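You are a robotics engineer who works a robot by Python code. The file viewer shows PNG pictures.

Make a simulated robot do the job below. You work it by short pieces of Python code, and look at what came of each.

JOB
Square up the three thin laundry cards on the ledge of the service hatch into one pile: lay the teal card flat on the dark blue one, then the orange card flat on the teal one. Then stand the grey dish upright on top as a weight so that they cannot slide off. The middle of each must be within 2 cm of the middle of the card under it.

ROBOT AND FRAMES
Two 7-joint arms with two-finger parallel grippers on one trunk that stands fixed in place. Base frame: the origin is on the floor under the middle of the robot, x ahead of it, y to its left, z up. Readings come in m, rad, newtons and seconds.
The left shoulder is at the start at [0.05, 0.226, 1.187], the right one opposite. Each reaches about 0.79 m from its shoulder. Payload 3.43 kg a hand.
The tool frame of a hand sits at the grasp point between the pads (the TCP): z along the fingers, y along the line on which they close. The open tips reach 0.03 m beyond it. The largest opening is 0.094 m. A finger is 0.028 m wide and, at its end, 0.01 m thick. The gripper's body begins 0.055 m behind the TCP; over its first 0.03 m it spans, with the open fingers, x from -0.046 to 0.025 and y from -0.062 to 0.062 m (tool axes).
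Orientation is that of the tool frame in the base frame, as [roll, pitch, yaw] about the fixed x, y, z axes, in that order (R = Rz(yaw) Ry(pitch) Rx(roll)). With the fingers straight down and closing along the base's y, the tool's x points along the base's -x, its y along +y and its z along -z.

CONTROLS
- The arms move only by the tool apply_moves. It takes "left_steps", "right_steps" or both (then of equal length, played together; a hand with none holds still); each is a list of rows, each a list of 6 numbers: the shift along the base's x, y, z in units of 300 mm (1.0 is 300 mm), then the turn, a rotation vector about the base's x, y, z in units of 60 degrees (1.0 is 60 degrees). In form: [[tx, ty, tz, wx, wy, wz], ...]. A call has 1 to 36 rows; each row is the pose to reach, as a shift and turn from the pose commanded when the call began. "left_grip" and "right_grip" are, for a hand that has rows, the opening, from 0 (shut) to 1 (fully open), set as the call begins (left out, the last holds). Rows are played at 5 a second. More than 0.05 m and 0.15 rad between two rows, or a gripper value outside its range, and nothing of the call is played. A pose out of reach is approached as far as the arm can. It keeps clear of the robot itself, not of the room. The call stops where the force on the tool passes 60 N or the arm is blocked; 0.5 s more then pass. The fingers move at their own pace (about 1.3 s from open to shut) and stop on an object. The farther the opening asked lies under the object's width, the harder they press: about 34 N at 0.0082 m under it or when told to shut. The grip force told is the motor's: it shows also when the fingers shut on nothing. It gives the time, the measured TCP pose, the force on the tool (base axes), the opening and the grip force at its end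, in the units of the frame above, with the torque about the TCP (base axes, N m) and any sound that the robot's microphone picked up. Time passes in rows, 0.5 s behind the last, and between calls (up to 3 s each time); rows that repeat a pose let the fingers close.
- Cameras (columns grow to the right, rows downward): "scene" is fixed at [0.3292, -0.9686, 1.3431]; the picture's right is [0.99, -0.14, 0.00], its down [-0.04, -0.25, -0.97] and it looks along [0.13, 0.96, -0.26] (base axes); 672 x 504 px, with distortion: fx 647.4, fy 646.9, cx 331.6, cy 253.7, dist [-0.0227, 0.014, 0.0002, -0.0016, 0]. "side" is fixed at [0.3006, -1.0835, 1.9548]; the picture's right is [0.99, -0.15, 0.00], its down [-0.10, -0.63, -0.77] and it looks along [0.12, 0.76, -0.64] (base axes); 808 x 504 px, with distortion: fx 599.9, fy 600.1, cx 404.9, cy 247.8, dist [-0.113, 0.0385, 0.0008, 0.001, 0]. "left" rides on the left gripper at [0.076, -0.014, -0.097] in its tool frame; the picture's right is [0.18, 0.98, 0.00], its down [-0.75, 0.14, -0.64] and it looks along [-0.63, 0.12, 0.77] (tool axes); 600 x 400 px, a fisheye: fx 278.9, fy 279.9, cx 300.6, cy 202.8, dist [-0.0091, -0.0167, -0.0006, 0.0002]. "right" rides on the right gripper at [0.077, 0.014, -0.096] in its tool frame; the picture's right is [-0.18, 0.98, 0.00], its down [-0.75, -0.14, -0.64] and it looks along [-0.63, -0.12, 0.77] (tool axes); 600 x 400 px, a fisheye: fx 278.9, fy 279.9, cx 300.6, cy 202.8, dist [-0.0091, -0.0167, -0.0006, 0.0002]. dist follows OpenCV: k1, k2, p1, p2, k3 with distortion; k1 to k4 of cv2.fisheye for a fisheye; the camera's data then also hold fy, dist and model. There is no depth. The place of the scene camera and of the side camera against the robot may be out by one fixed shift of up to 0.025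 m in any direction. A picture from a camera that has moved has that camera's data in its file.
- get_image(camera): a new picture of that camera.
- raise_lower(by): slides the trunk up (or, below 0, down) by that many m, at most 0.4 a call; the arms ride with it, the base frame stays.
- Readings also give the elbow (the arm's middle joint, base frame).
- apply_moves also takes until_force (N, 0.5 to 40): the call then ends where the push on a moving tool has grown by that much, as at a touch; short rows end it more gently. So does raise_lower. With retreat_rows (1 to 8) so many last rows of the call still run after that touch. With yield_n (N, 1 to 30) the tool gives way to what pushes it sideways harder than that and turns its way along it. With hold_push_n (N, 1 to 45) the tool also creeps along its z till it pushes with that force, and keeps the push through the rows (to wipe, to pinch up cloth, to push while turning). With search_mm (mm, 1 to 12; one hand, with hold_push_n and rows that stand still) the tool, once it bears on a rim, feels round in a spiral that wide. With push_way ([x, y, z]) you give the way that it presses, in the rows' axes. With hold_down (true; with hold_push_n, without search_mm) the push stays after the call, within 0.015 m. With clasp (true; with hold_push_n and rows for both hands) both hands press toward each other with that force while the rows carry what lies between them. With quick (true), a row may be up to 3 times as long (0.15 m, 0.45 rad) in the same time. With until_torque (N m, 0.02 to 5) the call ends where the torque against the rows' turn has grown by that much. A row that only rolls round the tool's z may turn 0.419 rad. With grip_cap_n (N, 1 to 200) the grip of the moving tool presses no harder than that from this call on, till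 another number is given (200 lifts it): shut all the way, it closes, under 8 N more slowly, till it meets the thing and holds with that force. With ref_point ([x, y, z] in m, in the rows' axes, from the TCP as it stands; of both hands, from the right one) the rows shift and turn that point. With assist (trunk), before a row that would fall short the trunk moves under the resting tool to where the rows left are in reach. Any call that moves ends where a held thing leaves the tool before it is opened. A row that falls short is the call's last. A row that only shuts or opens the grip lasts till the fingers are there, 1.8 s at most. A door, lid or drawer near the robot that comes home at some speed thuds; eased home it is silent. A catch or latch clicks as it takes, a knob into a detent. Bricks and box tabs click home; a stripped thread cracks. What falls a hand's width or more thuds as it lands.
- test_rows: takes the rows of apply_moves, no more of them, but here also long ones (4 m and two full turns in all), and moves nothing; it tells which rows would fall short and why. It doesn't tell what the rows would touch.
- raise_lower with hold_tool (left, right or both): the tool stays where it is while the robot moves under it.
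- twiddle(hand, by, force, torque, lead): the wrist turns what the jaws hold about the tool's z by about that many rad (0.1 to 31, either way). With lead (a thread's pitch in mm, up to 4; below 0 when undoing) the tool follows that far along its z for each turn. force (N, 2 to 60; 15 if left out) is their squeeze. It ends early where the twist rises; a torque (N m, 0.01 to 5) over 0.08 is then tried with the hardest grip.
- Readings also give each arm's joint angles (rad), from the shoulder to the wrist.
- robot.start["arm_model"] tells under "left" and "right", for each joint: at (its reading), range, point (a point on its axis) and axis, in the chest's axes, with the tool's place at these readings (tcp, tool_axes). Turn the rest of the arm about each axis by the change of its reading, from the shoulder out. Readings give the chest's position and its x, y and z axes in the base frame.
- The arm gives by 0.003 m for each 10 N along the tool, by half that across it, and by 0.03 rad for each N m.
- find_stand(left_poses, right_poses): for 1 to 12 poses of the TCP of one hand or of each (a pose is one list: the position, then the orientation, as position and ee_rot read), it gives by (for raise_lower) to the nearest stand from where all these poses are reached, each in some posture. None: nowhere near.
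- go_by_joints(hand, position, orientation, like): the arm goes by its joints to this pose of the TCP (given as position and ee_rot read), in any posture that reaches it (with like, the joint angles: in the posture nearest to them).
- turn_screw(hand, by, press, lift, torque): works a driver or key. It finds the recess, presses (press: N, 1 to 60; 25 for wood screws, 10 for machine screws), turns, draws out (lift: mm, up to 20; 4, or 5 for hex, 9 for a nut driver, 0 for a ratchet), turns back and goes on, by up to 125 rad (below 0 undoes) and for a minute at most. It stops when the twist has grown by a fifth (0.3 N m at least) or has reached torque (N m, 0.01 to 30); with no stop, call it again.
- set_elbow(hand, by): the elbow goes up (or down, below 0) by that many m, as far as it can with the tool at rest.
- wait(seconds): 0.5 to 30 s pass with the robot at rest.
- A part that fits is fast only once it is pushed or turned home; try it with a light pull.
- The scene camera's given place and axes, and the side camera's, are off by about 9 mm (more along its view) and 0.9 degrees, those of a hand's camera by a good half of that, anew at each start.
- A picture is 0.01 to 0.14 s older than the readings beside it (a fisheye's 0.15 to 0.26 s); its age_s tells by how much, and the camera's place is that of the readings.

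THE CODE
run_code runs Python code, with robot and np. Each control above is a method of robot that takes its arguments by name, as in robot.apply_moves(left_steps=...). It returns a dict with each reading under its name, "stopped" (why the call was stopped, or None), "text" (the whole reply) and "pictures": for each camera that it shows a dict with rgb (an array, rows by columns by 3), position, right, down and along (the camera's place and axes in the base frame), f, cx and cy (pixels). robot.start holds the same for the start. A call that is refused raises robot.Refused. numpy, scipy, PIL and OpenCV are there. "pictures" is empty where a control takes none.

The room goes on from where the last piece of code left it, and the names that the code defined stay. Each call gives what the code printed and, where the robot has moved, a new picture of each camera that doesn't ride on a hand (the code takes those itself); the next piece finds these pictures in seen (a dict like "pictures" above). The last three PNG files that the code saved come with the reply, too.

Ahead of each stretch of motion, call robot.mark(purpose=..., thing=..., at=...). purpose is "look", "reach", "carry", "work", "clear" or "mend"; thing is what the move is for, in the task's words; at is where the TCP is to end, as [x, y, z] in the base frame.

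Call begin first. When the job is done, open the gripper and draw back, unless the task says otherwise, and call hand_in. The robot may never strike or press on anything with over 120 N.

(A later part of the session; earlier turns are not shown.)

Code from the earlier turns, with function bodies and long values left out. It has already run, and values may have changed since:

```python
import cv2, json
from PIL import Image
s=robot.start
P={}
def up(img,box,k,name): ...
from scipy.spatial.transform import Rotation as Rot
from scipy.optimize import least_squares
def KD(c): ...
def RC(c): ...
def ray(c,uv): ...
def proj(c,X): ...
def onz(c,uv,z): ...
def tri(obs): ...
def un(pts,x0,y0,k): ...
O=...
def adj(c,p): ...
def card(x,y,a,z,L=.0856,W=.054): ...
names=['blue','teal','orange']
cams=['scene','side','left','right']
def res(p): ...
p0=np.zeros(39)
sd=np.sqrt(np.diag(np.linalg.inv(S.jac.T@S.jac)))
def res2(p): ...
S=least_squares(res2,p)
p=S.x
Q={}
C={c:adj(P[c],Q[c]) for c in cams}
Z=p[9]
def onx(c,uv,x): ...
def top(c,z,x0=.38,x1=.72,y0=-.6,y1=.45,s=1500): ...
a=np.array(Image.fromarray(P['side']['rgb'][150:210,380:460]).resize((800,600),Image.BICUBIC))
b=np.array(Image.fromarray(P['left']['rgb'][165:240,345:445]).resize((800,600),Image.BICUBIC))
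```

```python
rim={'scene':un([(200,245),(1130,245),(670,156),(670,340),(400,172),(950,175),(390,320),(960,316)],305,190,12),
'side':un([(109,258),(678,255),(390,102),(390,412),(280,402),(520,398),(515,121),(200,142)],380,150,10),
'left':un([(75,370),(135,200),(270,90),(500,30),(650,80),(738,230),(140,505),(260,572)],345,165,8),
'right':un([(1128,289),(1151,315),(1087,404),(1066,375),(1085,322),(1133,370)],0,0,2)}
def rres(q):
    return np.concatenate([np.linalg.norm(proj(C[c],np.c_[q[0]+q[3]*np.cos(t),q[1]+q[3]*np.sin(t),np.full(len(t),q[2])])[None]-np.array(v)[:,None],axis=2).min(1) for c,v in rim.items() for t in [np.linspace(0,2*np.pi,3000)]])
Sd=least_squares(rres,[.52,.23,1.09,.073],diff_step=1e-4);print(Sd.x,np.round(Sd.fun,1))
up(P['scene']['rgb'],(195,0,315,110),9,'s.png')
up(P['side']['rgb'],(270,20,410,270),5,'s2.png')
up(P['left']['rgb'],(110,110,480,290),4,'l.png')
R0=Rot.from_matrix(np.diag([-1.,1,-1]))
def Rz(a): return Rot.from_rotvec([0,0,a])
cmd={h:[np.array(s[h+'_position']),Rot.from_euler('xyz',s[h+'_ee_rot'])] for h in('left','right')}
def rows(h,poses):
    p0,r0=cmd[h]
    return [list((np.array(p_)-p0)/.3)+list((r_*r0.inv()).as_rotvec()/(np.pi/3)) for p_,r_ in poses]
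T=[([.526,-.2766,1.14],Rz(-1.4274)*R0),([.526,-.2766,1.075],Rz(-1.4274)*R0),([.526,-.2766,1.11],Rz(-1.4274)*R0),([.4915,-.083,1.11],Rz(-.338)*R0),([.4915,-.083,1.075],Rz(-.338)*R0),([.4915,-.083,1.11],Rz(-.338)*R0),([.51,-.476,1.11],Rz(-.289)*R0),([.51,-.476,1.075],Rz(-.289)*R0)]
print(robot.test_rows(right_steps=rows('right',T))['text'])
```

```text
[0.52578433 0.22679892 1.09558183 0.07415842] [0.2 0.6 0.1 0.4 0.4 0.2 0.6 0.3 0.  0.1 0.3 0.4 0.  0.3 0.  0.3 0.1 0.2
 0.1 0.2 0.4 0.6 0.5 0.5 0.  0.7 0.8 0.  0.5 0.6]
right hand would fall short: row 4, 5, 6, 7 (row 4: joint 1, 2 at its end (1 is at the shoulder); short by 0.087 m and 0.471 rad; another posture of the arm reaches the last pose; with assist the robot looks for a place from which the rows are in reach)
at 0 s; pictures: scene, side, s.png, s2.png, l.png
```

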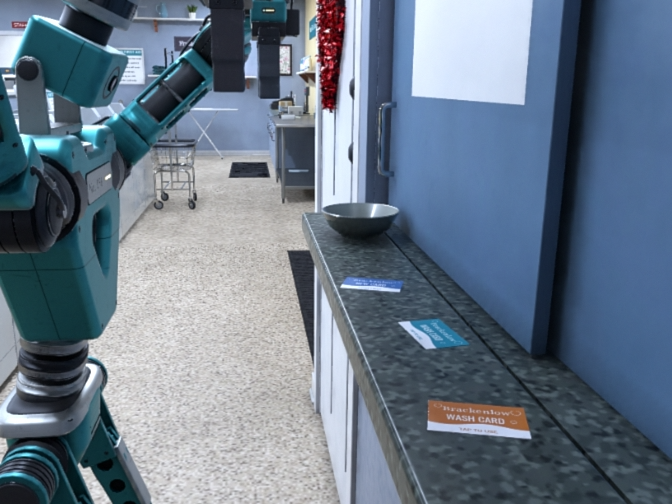

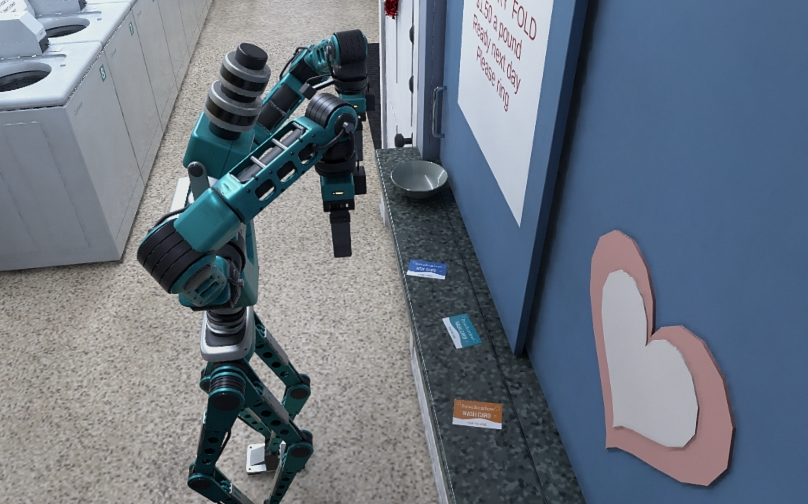

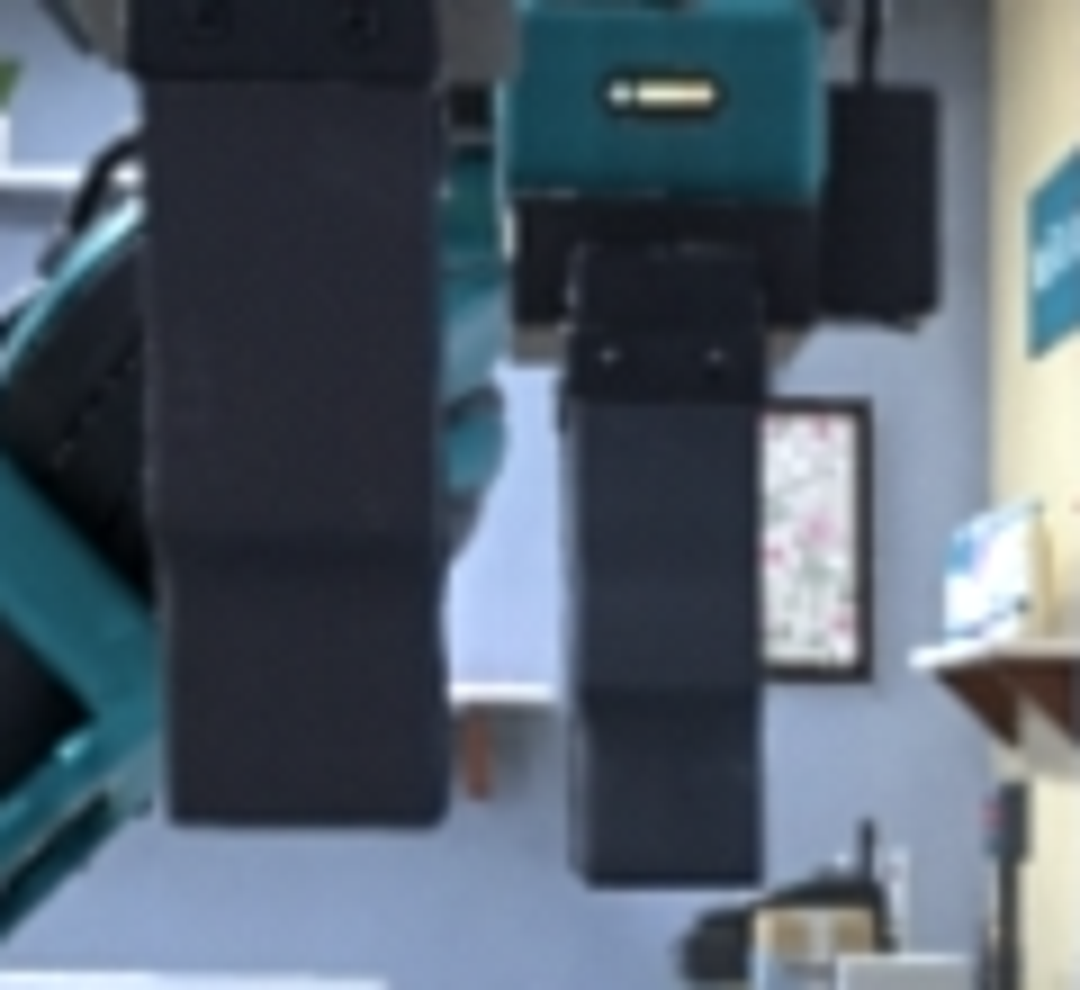

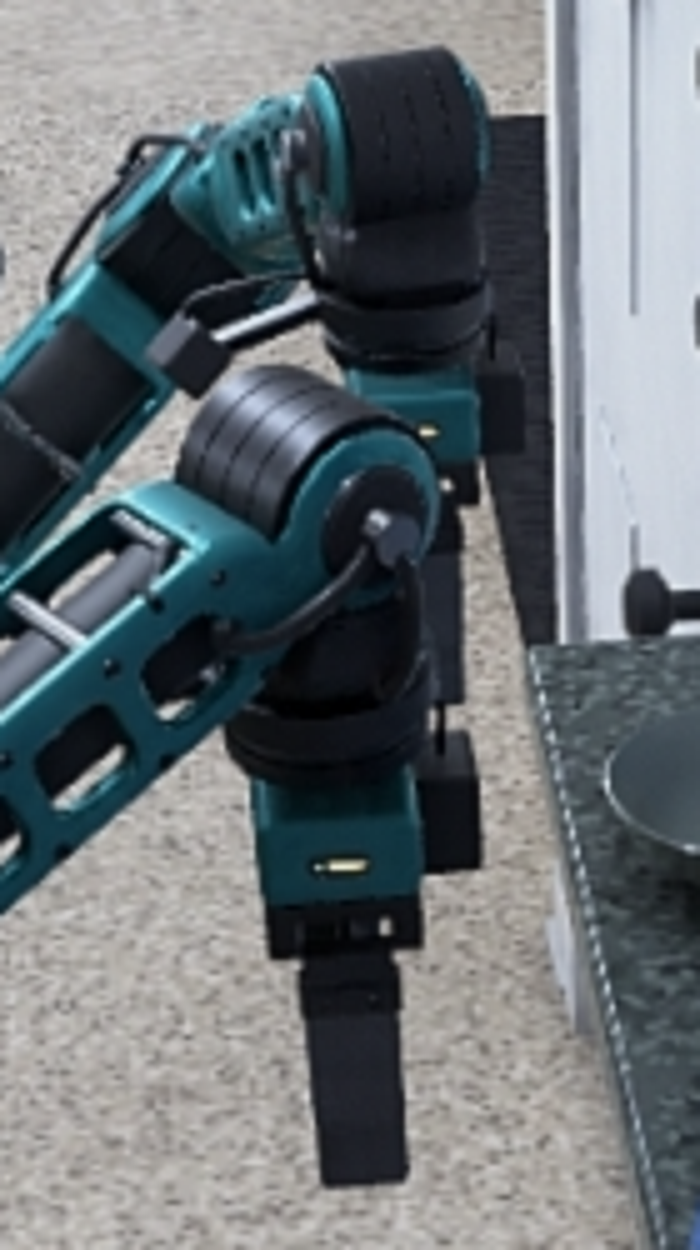

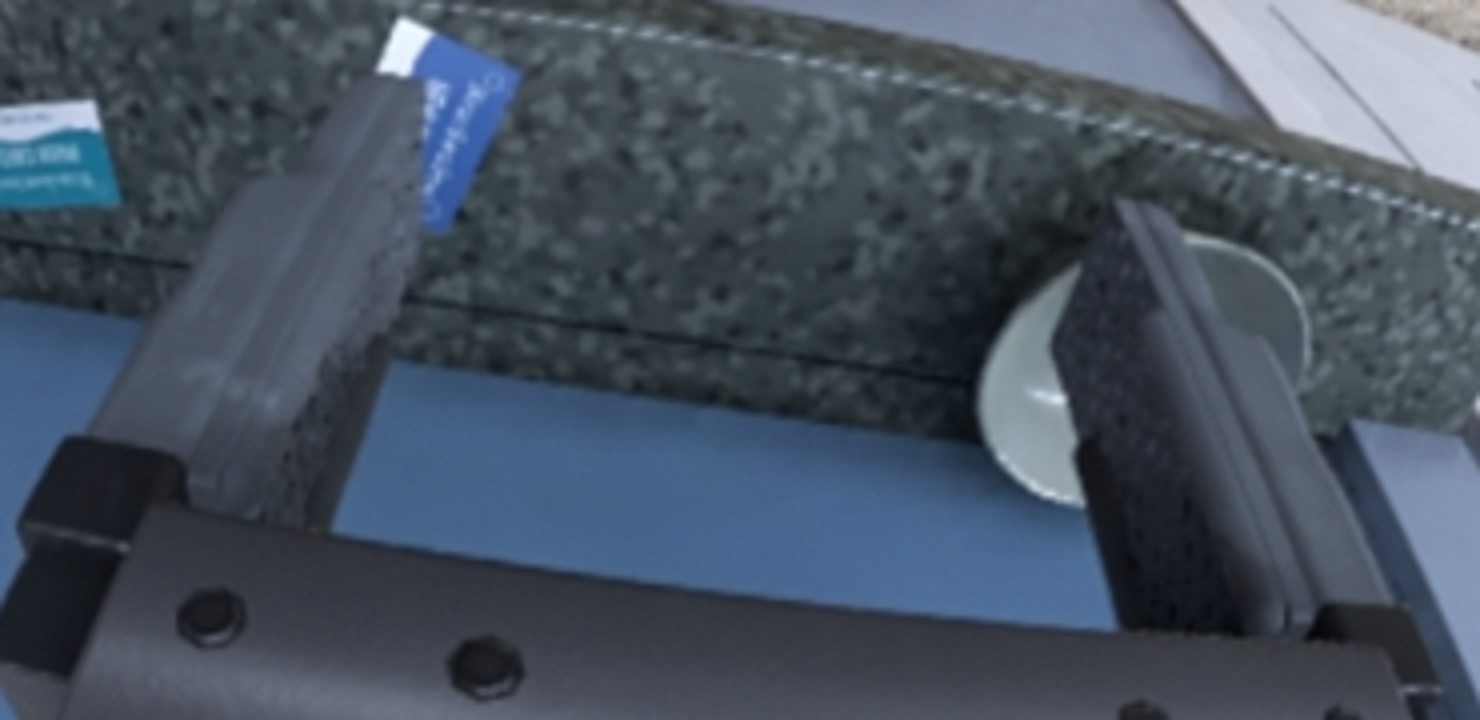

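```python
AM=s['arm_model'];chest=np.array(s['chest position'])
def fk(h,q,ch=None):
    m=AM[h];R=np.eye(3);t=np.zeros(3);pts=[]
    ch=chest if ch is None else ch
    for i in range(7):
        pt=np.array(m['point'][i]);a=np.array(m['axis'][i]);a=a/np.linalg.norm(a)
        pts.append(R@pt+t+ch)
        Ri=Rot.from_rotvec(a*(q[i]-m['at'][i])).as_matrix()
        t=R@(pt-Ri@pt)+t;R=R@Ri
    return R@np.array(m['tcp'])+t+ch,Rot.from_matrix(R@np.array(m['tool_axes']).T),np.array(pts)
def ik(h,p_,r_,q0,w=.002,ch=None,mg=.02):
    lo,hi=np.array(AM[h]['range']).T
    def f(q):
        a,b,_=fk(h,q,ch);return np.r_[a-p_,.3*(b*r_.inv()).as_rotvec(),w*(q-q0)]
    S=least_squares(f,np.clip(q0,lo+mg+1e-3,hi-mg-1e-3),bounds=(lo+mg,hi-mg));return S.x,np.linalg.norm(S.fun[:6])
np.set_printoptions(precision=4,suppress=True,linewidth=160)
qr=np.array(s['right_joint angles'])
for dz in (0,.05):
  for q0 in (qr,np.array([1.7,.6,1.4,1.3,1.1,1.7,0]),np.array([1.7,.6,1.4,1.3,-2,-1.7,0]),np.array([1.7,.6,-1.4,1.3,2,-1.7,0])):
    q=q0.copy();print('dz',dz)
    for p_,r_ in [T[0],T[1],T[4],T[7]]:
        q,e=ik('right',np.array(p_),r_,q,ch=chest+[0,0,dz]);print(np.round(q,2),round(e,4),fk('right',q,chest+[0,0,dz])[2][3])
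```

```text
dz 0
[-0.84  2.55  0.78  1.3   2.22 -1.46  1.86] 0.0 [ 0.2525 -0.3847  1.3497]
[-0.92  2.52  0.75  1.39  2.17 -1.31  1.9 ] 0.0 [ 0.2624 -0.3918  1.3287]
[-1.13  2.55  1.25  1.71  1.91 -1.37  1.38] 0.0556 [ 0.2903 -0.3806  1.2923]
[-1.13  2.14  1.1   1.11  1.82 -1.59  0.34] 0.0 [ 0.2156 -0.4725  1.2541]
dz 0
[ 1.65 -0.38  1.23  1.64  1.56  1.99  2.98] 0.1636 [ 0.338  -0.1302  1.2153]
[ 1.51 -0.38  1.23  1.69  1.69  1.99  2.98] 0.163 [ 0.3392 -0.1302  1.1749]
[ 1.61 -0.38  1.27  0.71  1.85  1.99  2.98] 0.1606 [ 0.339  -0.1305  1.2039]
[ 1.52 -0.01  1.19  1.11  1.79  1.88  2.38] 0.0 [ 0.3543 -0.2412  1.1787]
dz 0
[ 2.29 -0.38  2.33  1.3  -2.33 -1.4   0.84] 0.0001 [ 0.2753 -0.1261  1.3659]
[ 2.22 -0.38  2.4   1.39 -2.3  -1.24  0.81] 0.0 [ 0.2875 -0.1252  1.3488]
[ 1.96 -0.38  2.55  0.55 -2.42 -1.69  0.38] 0.1063 [ 0.3215 -0.1231  1.2794]
[ 2.18  0.14  2.38  1.11 -2.57 -1.24 -0.51] 0.0 [ 0.3039 -0.2815  1.3456]
dz 0
[ 1.9   0.74 -1.64  1.3   1.77 -1.79  2.  ] 0.0 [ 0.2753 -0.4162  1.2629]
[ 1.8   0.78 -1.67  1.39  1.72 -1.66  2.03] 0.0 [ 0.2739 -0.4264  1.2364]
[ 1.76  0.41 -1.59  1.47  1.74 -1.64  1.4 ] 0.0 [ 0.3315 -0.3293  1.2409]
[ 1.79  1.04 -1.66  1.11  1.62 -1.71  0.36] 0.0 [ 0.2185 -0.4771  1.2223]
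dz 0.05
[-0.88  2.55  0.7   1.38  2.22 -1.32  1.87] 0.0 [ 0.2589 -0.3856  1.3904]
[-0.98  2.54  0.67  1.42  2.17 -1.18  1.9 ] 0.0 [ 0.2728 -0.3878  1.3668]
[-1.13  2.55  1.12  1.76  1.89 -1.22  1.38] 0.062 [ 0.2908 -0.3814  1.3399]
[-1.13  2.15  0.92  1.15  1.9  -1.42  0.34] 0.0 [ 0.2177 -0.4717  1.3017]
dz 0.05
[ 1.54 -0.38  1.23  1.68  1.66  1.99  2.98] 0.1628 [ 0.3394 -0.1302  1.2343]
[ 2.23 -0.38  2.48  1.96  1.54  0.81  2.98] 0.1382 [ 0.2862 -0.1241  1.4001]
[ 2.07 -0.38  2.55  1.15  0.92  1.35  2.98] 0.1289 [ 0.3095 -0.1231  1.3589]
[2.05 0.1  2.3  1.15 0.76 1.18 2.54] 0.0 [ 0.3238 -0.2697  1.363 ]
dz 0.05
[ 2.24 -0.38  2.39  1.37 -2.31 -1.27  0.82] 0.0001 [ 0.2842 -0.1253  1.4037]
[ 2.14 -0.38  2.43  1.42 -2.26 -1.13  0.78] 0.0 [ 0.3    -0.126   1.3793]
[ 1.86 -0.38  2.55  0.57 -2.42 -1.59  0.37] 0.1107 [ 0.3295 -0.1231  1.3017]
[ 2.1   0.15  2.41  1.14 -2.53 -1.13 -0.53] 0.0 [ 0.3153 -0.284   1.3748]
dz 0.05
[ 1.8   0.78 -1.63  1.37  1.71 -1.7   2.03] 0.0 [ 0.2748 -0.4249  1.2883]
[ 1.69  0.8  -1.67  1.42  1.66 -1.57  2.04] 0.0 [ 0.2745 -0.4302  1.2626]
[ 1.67  0.42 -1.62  1.5   1.66 -1.57  1.41] 0.0 [ 0.3342 -0.3322  1.2646]
[ 1.68  1.06 -1.65  1.15  1.62 -1.61  0.37] 0.0 [ 0.2156 -0.4809  1.2537]
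at 0 s; pictures: none, as the robot has not moved
```

```python
aT=-1.4274
pH=np.array([.515,-.2766,1.135])
qg,e=ik('right',pH,Rz(aT)*R0,np.array([1.9,.7,-1.7,1.33,1.8,-1.75,2.]));print(qg,e)
for t in np.linspace(0,1,11):
    a,b,pts=fk('right',qr+(qg-qr)*t);print(round(t,1),a,b.as_matrix()[:,2],'wrist',pts[5],'elb',pts[3],'cam',a+b.apply([.077,.014,-.096]))
print((Rz(aT)*R0).as_euler('xyz'))
```

```text
[ 1.9344  0.7759 -1.6891  1.3746  1.799  -1.7557  2.0318] 2.7293774018893517e-06
0.0 [ 0.298  -0.2815  1.3492] [ 0.0003 -0.0006 -1.    ] wrist [ 0.298  -0.2814  1.5392] elb [ 0.068  -0.4213  1.4194] cam [ 0.221  -0.2674  1.4452]
0.1 [ 0.293  -0.3588  1.3432] [ 0.0953  0.1299 -0.9869] wrist [ 0.275  -0.3835  1.5307] elb [ 0.0322 -0.4589  1.3817] cam [ 0.216  -0.3324  1.4365]
0.2 [ 0.2897 -0.4219  1.3145] [ 0.1646  0.2577 -0.9521] wrist [ 0.2585 -0.4709  1.4954] elb [ 0.0126 -0.4896  1.334 ] cam [ 0.2193 -0.3908  1.4116]
0.3 [ 0.2971 -0.4626  1.2693] [ 0.1982  0.3768 -0.9048] wrist [ 0.2595 -0.5342  1.4412] elb [ 0.0119 -0.5121  1.2829] cam [ 0.2367 -0.4347  1.3738]
0.4 [ 0.319  -0.4769  1.2182] [ 0.1913  0.4774 -0.8576] wrist [ 0.2827 -0.5676  1.3811] elb [ 0.0299 -0.5256  1.2356] cam [ 0.2704 -0.457   1.3304]
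0.5 [ 0.3531 -0.4653  1.1717] [ 0.1458  0.5459 -0.825 ] wrist [ 0.3254 -0.569   1.3285] elb [ 0.0638 -0.5298  1.1987] cam [ 0.3177 -0.4532  1.2898]
0.6 [ 0.3931 -0.4328  1.1372] [ 0.074   0.5669 -0.8204] wrist [ 0.379  -0.5406  1.2931] elb [ 0.1086 -0.5245  1.1772] cam [ 0.3716 -0.4234  1.2589]
0.7 [ 0.432  -0.3881  1.1173] [-0.0021  0.5265 -0.8502] wrist [ 0.4324 -0.4882  1.2788] elb [ 0.1578 -0.5104  1.1741] cam [ 0.4229 -0.3726  1.2398]
0.8 [ 0.4653 -0.3412  1.1109] [-0.0545  0.4162 -0.9076] wrist [ 0.4757 -0.4203  1.2834] elb [ 0.2047 -0.4882  1.1898] cam [ 0.4649 -0.3103  1.2309]
0.9 [ 0.4924 -0.3017  1.1166] [-0.0577  0.2366 -0.9699] wrist [ 0.5034 -0.3466  1.3009] elb [ 0.2427 -0.4591  1.2219] cam [ 0.4955 -0.2484  1.2284]
1.0 [ 0.515  -0.2766  1.135 ] [-0. -0. -1.] wrist [ 0.515  -0.2766  1.325 ] elb [ 0.2669 -0.4244  1.2665] cam [ 0.5179 -0.1984  1.231 ]
[3.1416 0.     1.7142]
at 0 s; pictures: none, as the robot has not moved
```

```python
pH=np.array([.518,-.2766,1.16])
qg,e=ik('right',pH,Rz(aT)*R0,np.array([1.98,.68,-1.78,1.33,1.88,-1.72,1.95]));print(qg)
robot.mark(purpose='reach',thing='teal card',at=[.526,-.2766,1.077])
r=robot.go_by_joints(hand='right',position=list(pH),orientation=list((Rz(aT)*R0).as_euler('xyz')),like=list(qg))
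print(r['text'])
cmd['right']=[pH.copy(),Rz(aT)*R0]
def pic(c): return robot.get_image(camera=c)['pictures'][c]
H1=pic('right');up(H1['rgb'],(0,0,600,400),2,'r.png');r1=r
L1=pic('left');up(L1['rgb'],(0,0,600,400),2,'l.png')
```

```text
[ 2.0333  0.7369 -1.7812  1.313   1.8731 -1.759   1.9958]
time: 5.0
left_position: [0.3449, 0.0319, 1.3379]
left_ee_rot: [-3.14, 0.001, 3.14]
left_contact_force: [-0.3, 0.5, 1.0]
left_moment: [0.01, -0.03, 0.03]
left_gripper_width: 0.094
left_grip_force: 0.1
left_joint angles: [2.309, 0.253, -1.398, 1.363, -0.881, 2.005, -1.808]
left_elbow: [0.2682, 0.2834, 1.3901]
right_position: [0.518, -0.2771, 1.1603]
right_ee_rot: [3.14, -0.002, 1.715]
right_contact_force: [-0.2, 0.3, -0.3]
right_moment: [0.05, 0.01, -0.02]
right_gripper_width: 0.0943
right_grip_force: 0.0
right_joint angles: [2.007, 0.744, -1.742, 1.316, 1.852, -1.772, 2.002]
right_elbow: [0.2672, -0.4165, 1.2853]
trunk travel left (down, up): [-0.215, 0.052]
chest position: [0.0002, -0.0003, 1.187]
chest axes: [[1.0, 0.0, 0.0001], [0.0, 1.0, 0.0001], [-0.0001, -0.0001, 1.0]]
at 5 s; pictures: scene, side, r.png, l.png
```

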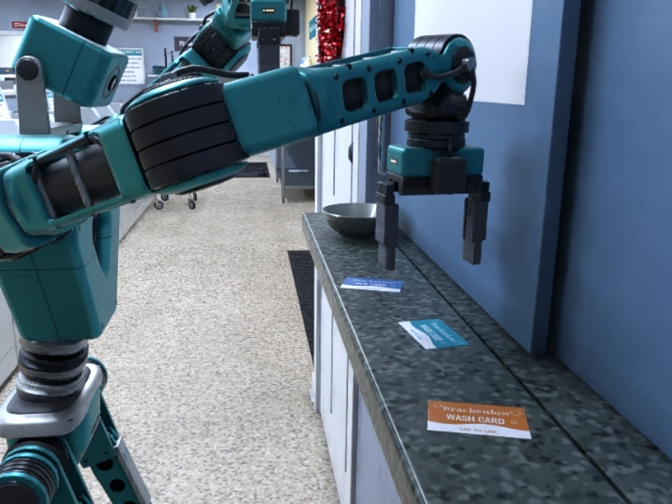

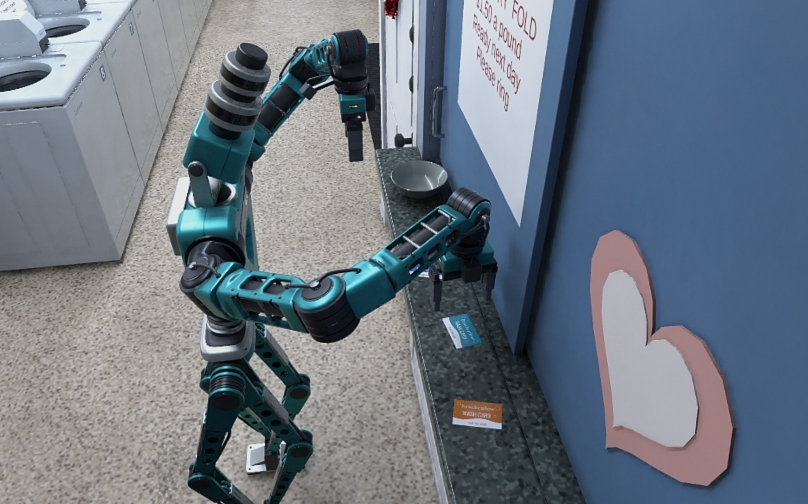

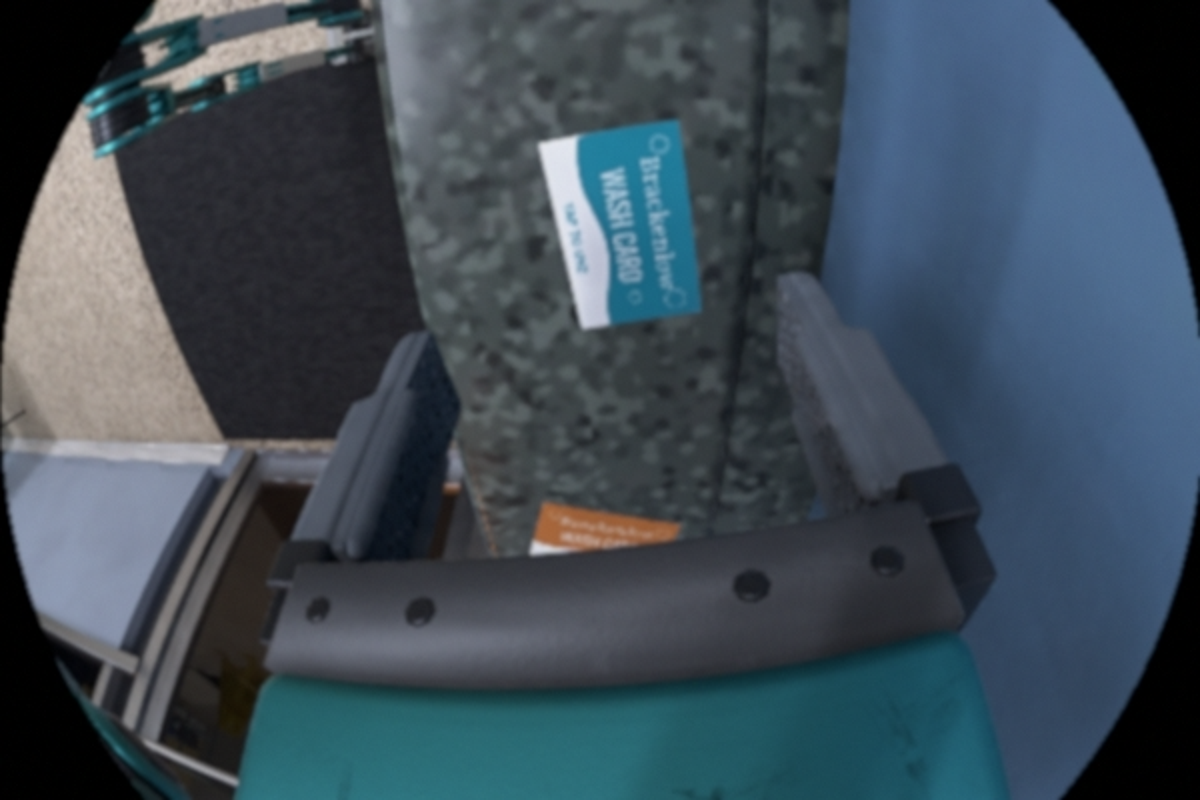

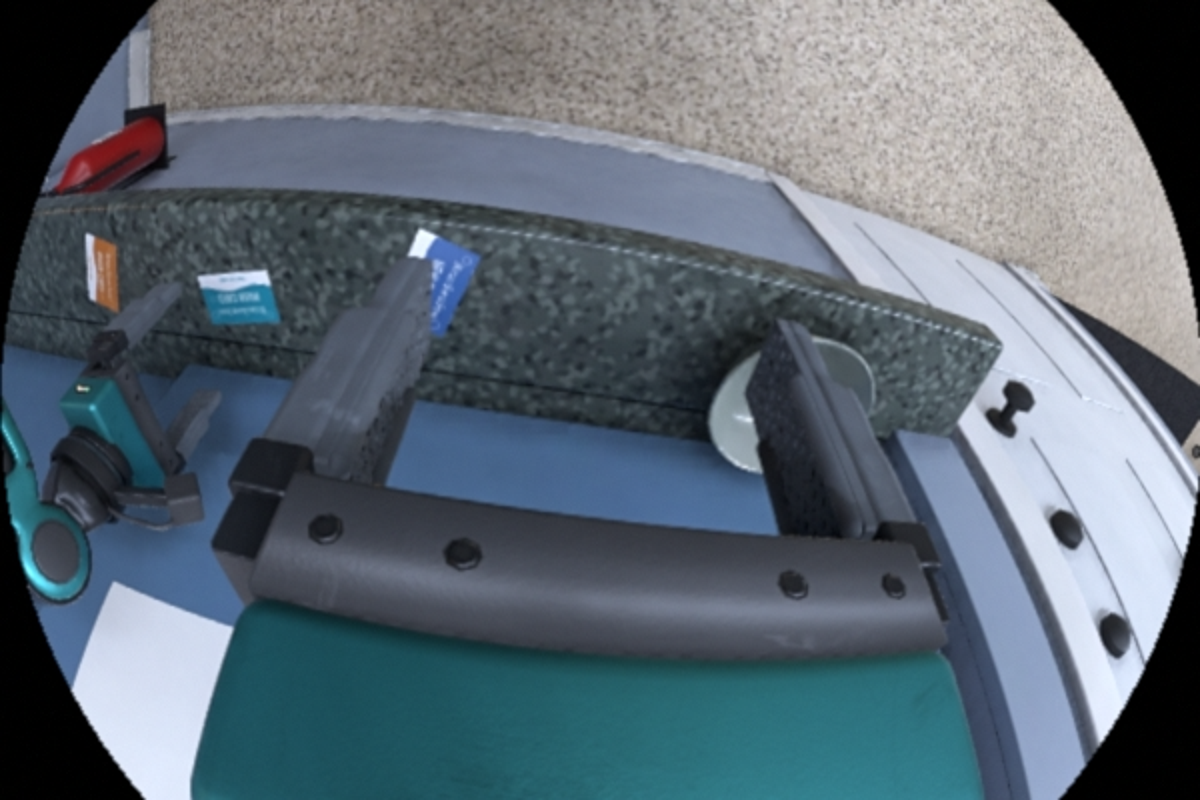

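```python
def overlay(c,pts,box,k,name=None,col=(255,0,0)):
    x0,y0,x1,y1=box
    im=np.array(Image.fromarray(c['rgb'][y0:y1,x0:x1]).resize(((x1-x0)*k,(y1-y0)*k),Image.BICUBIC))
    for u,v in proj(c,pts):
        cv2.circle(im,(int(round((u-x0+.5)*k-.5)),int(round((v-y0+.5)*k-.5))),3,col,-1)
    if name: Image.fromarray(im).save(name)
    return im
def tips(r,h):
    w=r[h+'_gripper_width']/2
    return np.array(r[h+'_position'])+Rot.from_euler('xyz',r[h+'_ee_rot']).apply([[a*.014,b*(w+t),.03] for a in(1,-1) for b in(1,-1) for t in (0,.01)])
uvT=un([(679,119),(701,312),(583,329),(538,143)],0,0,2)
X=onz(H1,uvT,Z);print(X,X.mean(0),np.linalg.norm(X-np.roll(X,-1,0),axis=1))
print(onz(H1,un([(543,501),(681,523)],0,0,2),Z),card(*p[6:9],Z))
overlay(H1,np.r_[tips(r1,'right'),card(*p[3:6],Z)],(170,40,440,240),6,'r.png')
S1=seen['scene'];overlay(adj(S1,Q['scene']),np.r_[tips(r1,'right'),card(*p[3:6],Z)],(360,215,510,360),8,'s.png')
overlay(adj(L1,Q['left']),np.r_[tips(r1,'right'),card(*p[3:6],Z)],(30,110,160,240),8,'l.png');
```

```text
[[ 0.5471 -0.2367  1.0465]
 [ 0.5585 -0.3212  1.0465]
 [ 0.5065 -0.3282  1.0465]
 [ 0.4945 -0.2443  1.0465]] [ 0.5266 -0.2826  1.0465] [0.0852 0.0524 0.0848 0.0531]
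[[ 0.4759 -0.4425  1.0465]
 [ 0.5572 -0.4671  1.0465]] [[ 0.4766 -0.4378  1.0465]
 [ 0.5587 -0.4621  1.0465]
 [ 0.5433 -0.5139  1.0465]
 [ 0.4612 -0.4895  1.0465]]
at 5 s; pictures: r.png, s.png, l.png
```

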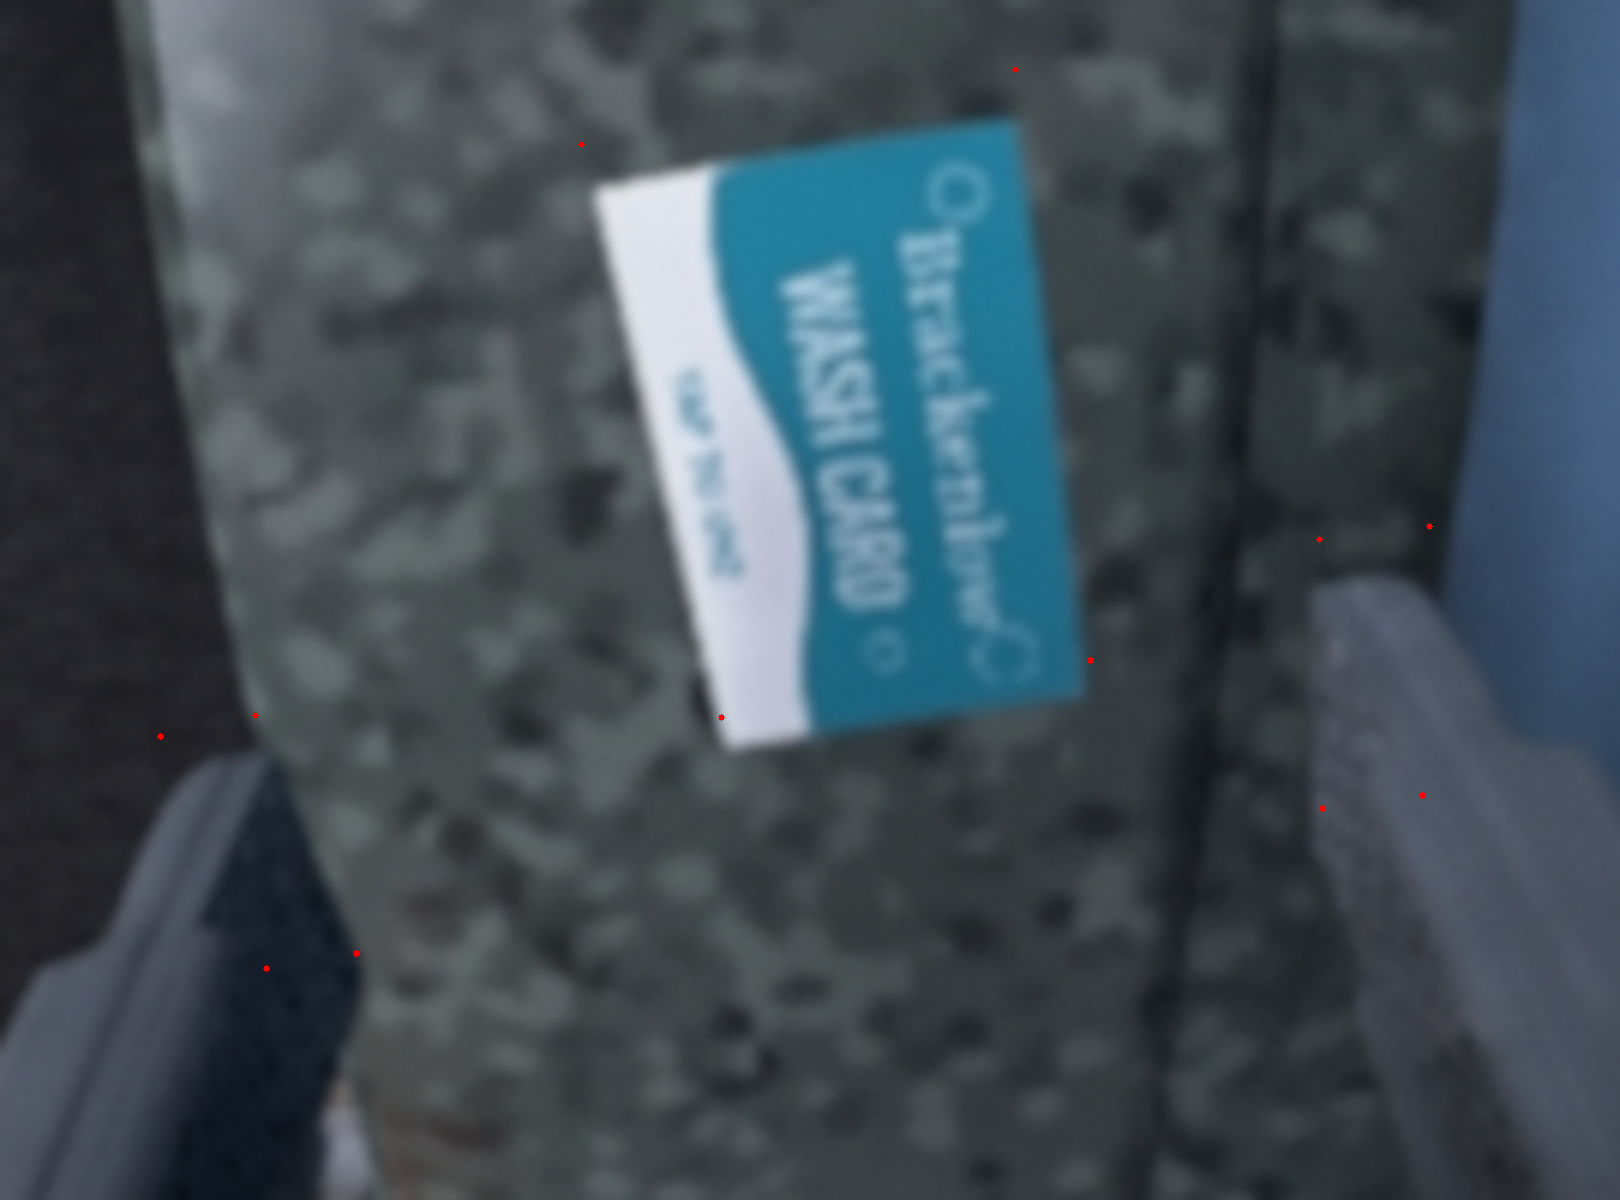

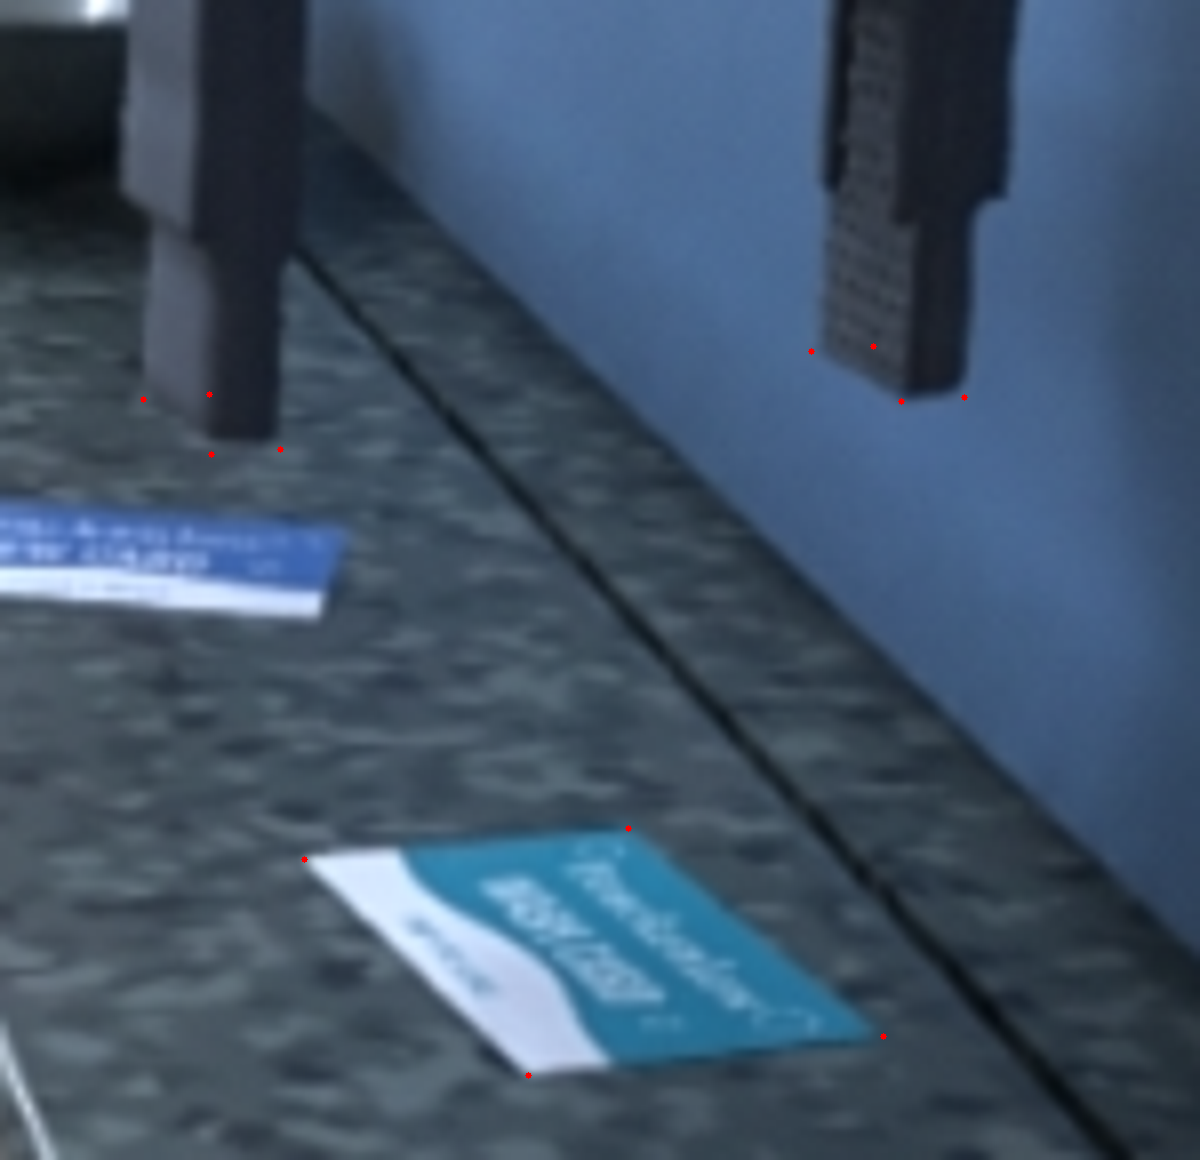

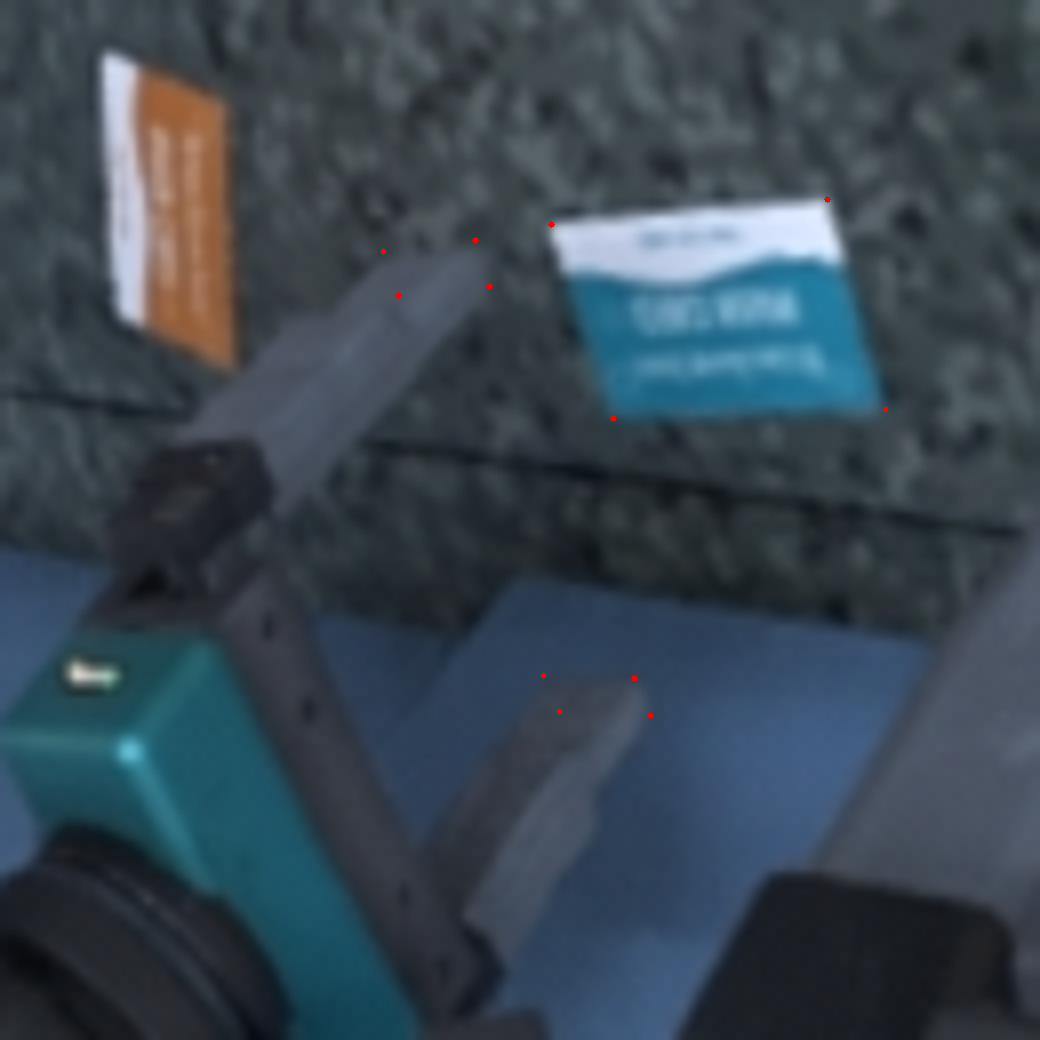

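```python
from scipy.spatial.transform import Slerp
from scipy.interpolate import make_interp_spline
def show(r,h):
    print('t',r['time'],'stopped',r['stopped'],'| pos',r[h+'_position'],'rot',r[h+'_ee_rot'],'F',r[h+'_contact_force'],'M',r[h+'_moment'],'w',r[h+'_gripper_width'],'g',r[h+'_grip_force'])
    for l in r['text'].split('\n'):
        if not l.startswith(('left_','right_','time','trunk travel','chest')): print('   ',l)
def ease(n): 
    t=np.arange(1,n+1)/n; return t*t*(3-2*t)
def line(h,p1,r1_=None,n=8,e=True):
    p0,r0=cmd[h]; r1_=r0 if r1_ is None else r1_
    ts=ease(n) if e else np.arange(1,n+1)/n
    dv=(r1_*r0.inv()).as_rotvec()
    return [(p0+(np.array(p1)-p0)*t,Rot.from_rotvec(dv*t)*r0) for t in ts]
def play(h,poses,grip=None,**kw):
    a={h+'_steps':rows(h,poses)}
    if grip is not None:a[h+'_grip']=float(grip)
    r=robot.apply_moves(**a,**kw);show(r,h)
    if r['stopped'] or 'hold_push_n' in kw: cmd[h]=[np.array(r[h+'_position']),poses[-1][1]]
    else: cmd[h]=[np.array(poses[-1][0]),poses[-1][1]]
    return r
r=play('right',line('right',[.5262,-.2772,1.087],n=7),grip=.066/.094)
r=play('right',line('right',[.5262,-.2772,1.067],n=34,e=False),until_force=2.0)
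r2=r;H2=pic('right');overlay(H2,tips(r,'right'),(170,60,440,260),5,'r.png')
S2=pic('scene');up(S2['rgb'],(380,290,490,365),10,'s.png')
```

```text
t 6.9 stopped None | pos [0.5263, -0.2783, 1.0868] rot [3.14, -0.002, 1.715] F [1.0, 0.1, 1.2] M [0.01, -0.02, -0.02] w 0.066 g 0.0
    right joints allow a turn about the tool's z of: [1.047, -4.887]
t 12.0 stopped stopped in row 23 (right hand): the force on the tool changed by as much as was asked; the commanded pose now lies on the row's line, as far along as the tool got | pos [0.5259, -0.2766, 1.0755] rot [3.14, 0.0, 1.715] F [0.7, -0.6, 0.7] M [-0.01, 0.02, 0.02] w 0.066 g 0.1
    right joints allow a turn about the tool's z of: [1.047, -4.887]
    stopped in row 23 (right hand): the force on the tool changed by as much as was asked; the commanded pose now lies on the row's line, as far along as the tool got
at 12 s; pictures: scene, side, r.png, s.png
```

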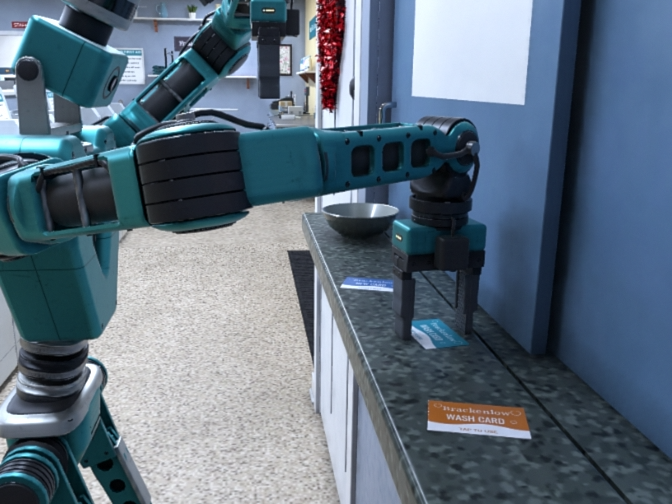

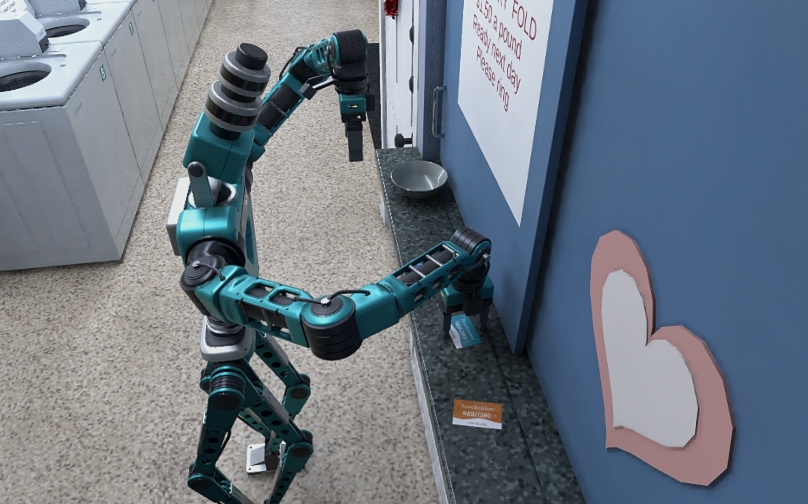

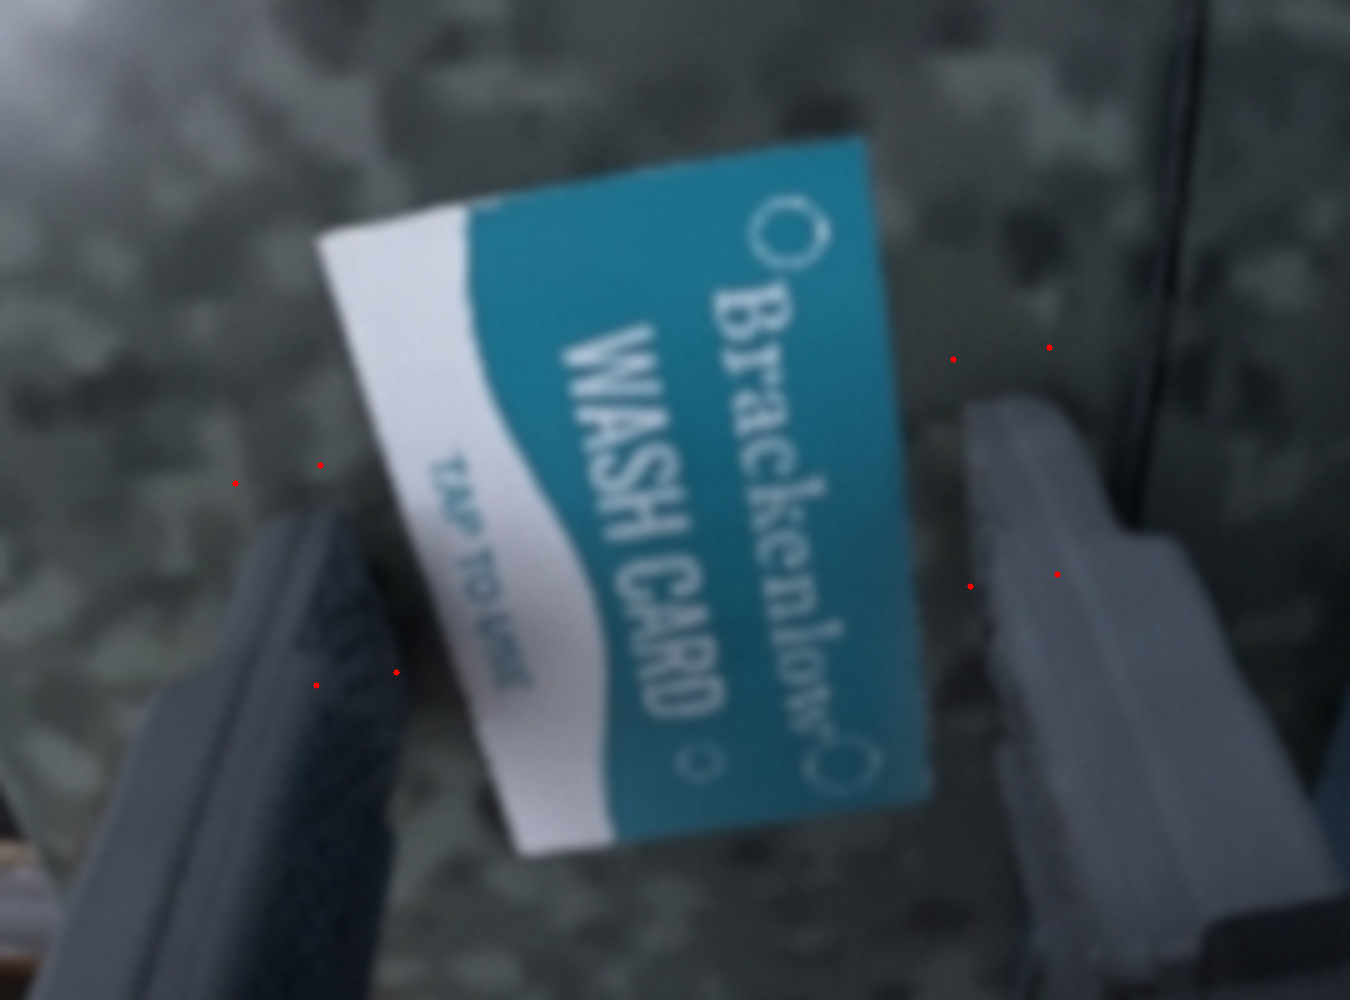

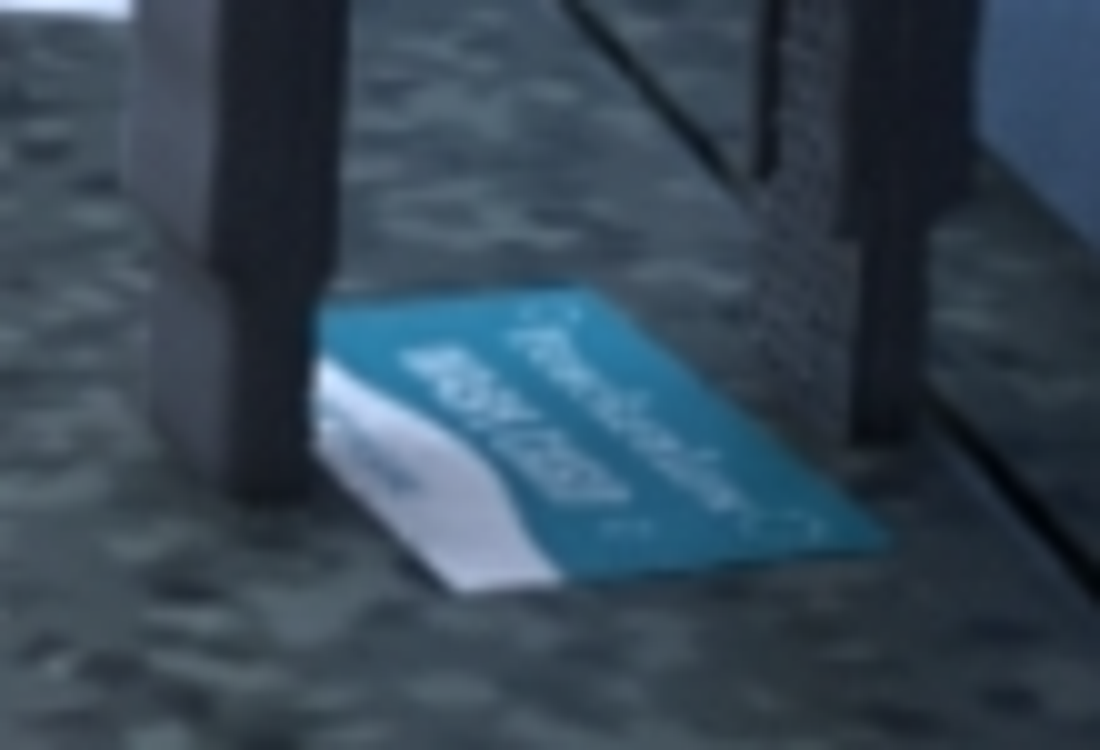

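```python
pz=cmd['right'][0]+[0,0,-.0008]
r=play('right',[(pz,cmd['right'][1])]*2)
r=play('right',[(pz,cmd['right'][1])]*1,grip=.047/.094,grip_cap_n=7)
r3=r;H3=pic('right');overlay(H3,tips(r,'right'),(170,60,440,260),5,'r.png')
S3=pic('scene');up(S3['rgb'],(380,290,490,365),10,'s.png')
```

```text
t 12.5 stopped None | pos [0.5259, -0.2766, 1.0755] rot [3.14, 0.0, 1.715] F [0.7, -0.1, 2.4] M [-0.06, 0.05, 0.01] w 0.0659 g 0.0
    right joints allow a turn about the tool's z of: [1.047, -4.887]
t 13.9 stopped None | pos [0.526, -0.2769, 1.0736] rot [3.141, -0.001, 1.716] F [0.5, -0.2, 3.6] M [0.04, 0.0, 0.0] w 0.0535 g 9.1
    right joints allow a turn about the tool's z of: [1.047, -4.887]
at 14 s; pictures: scene, side, r.png, s.png
```

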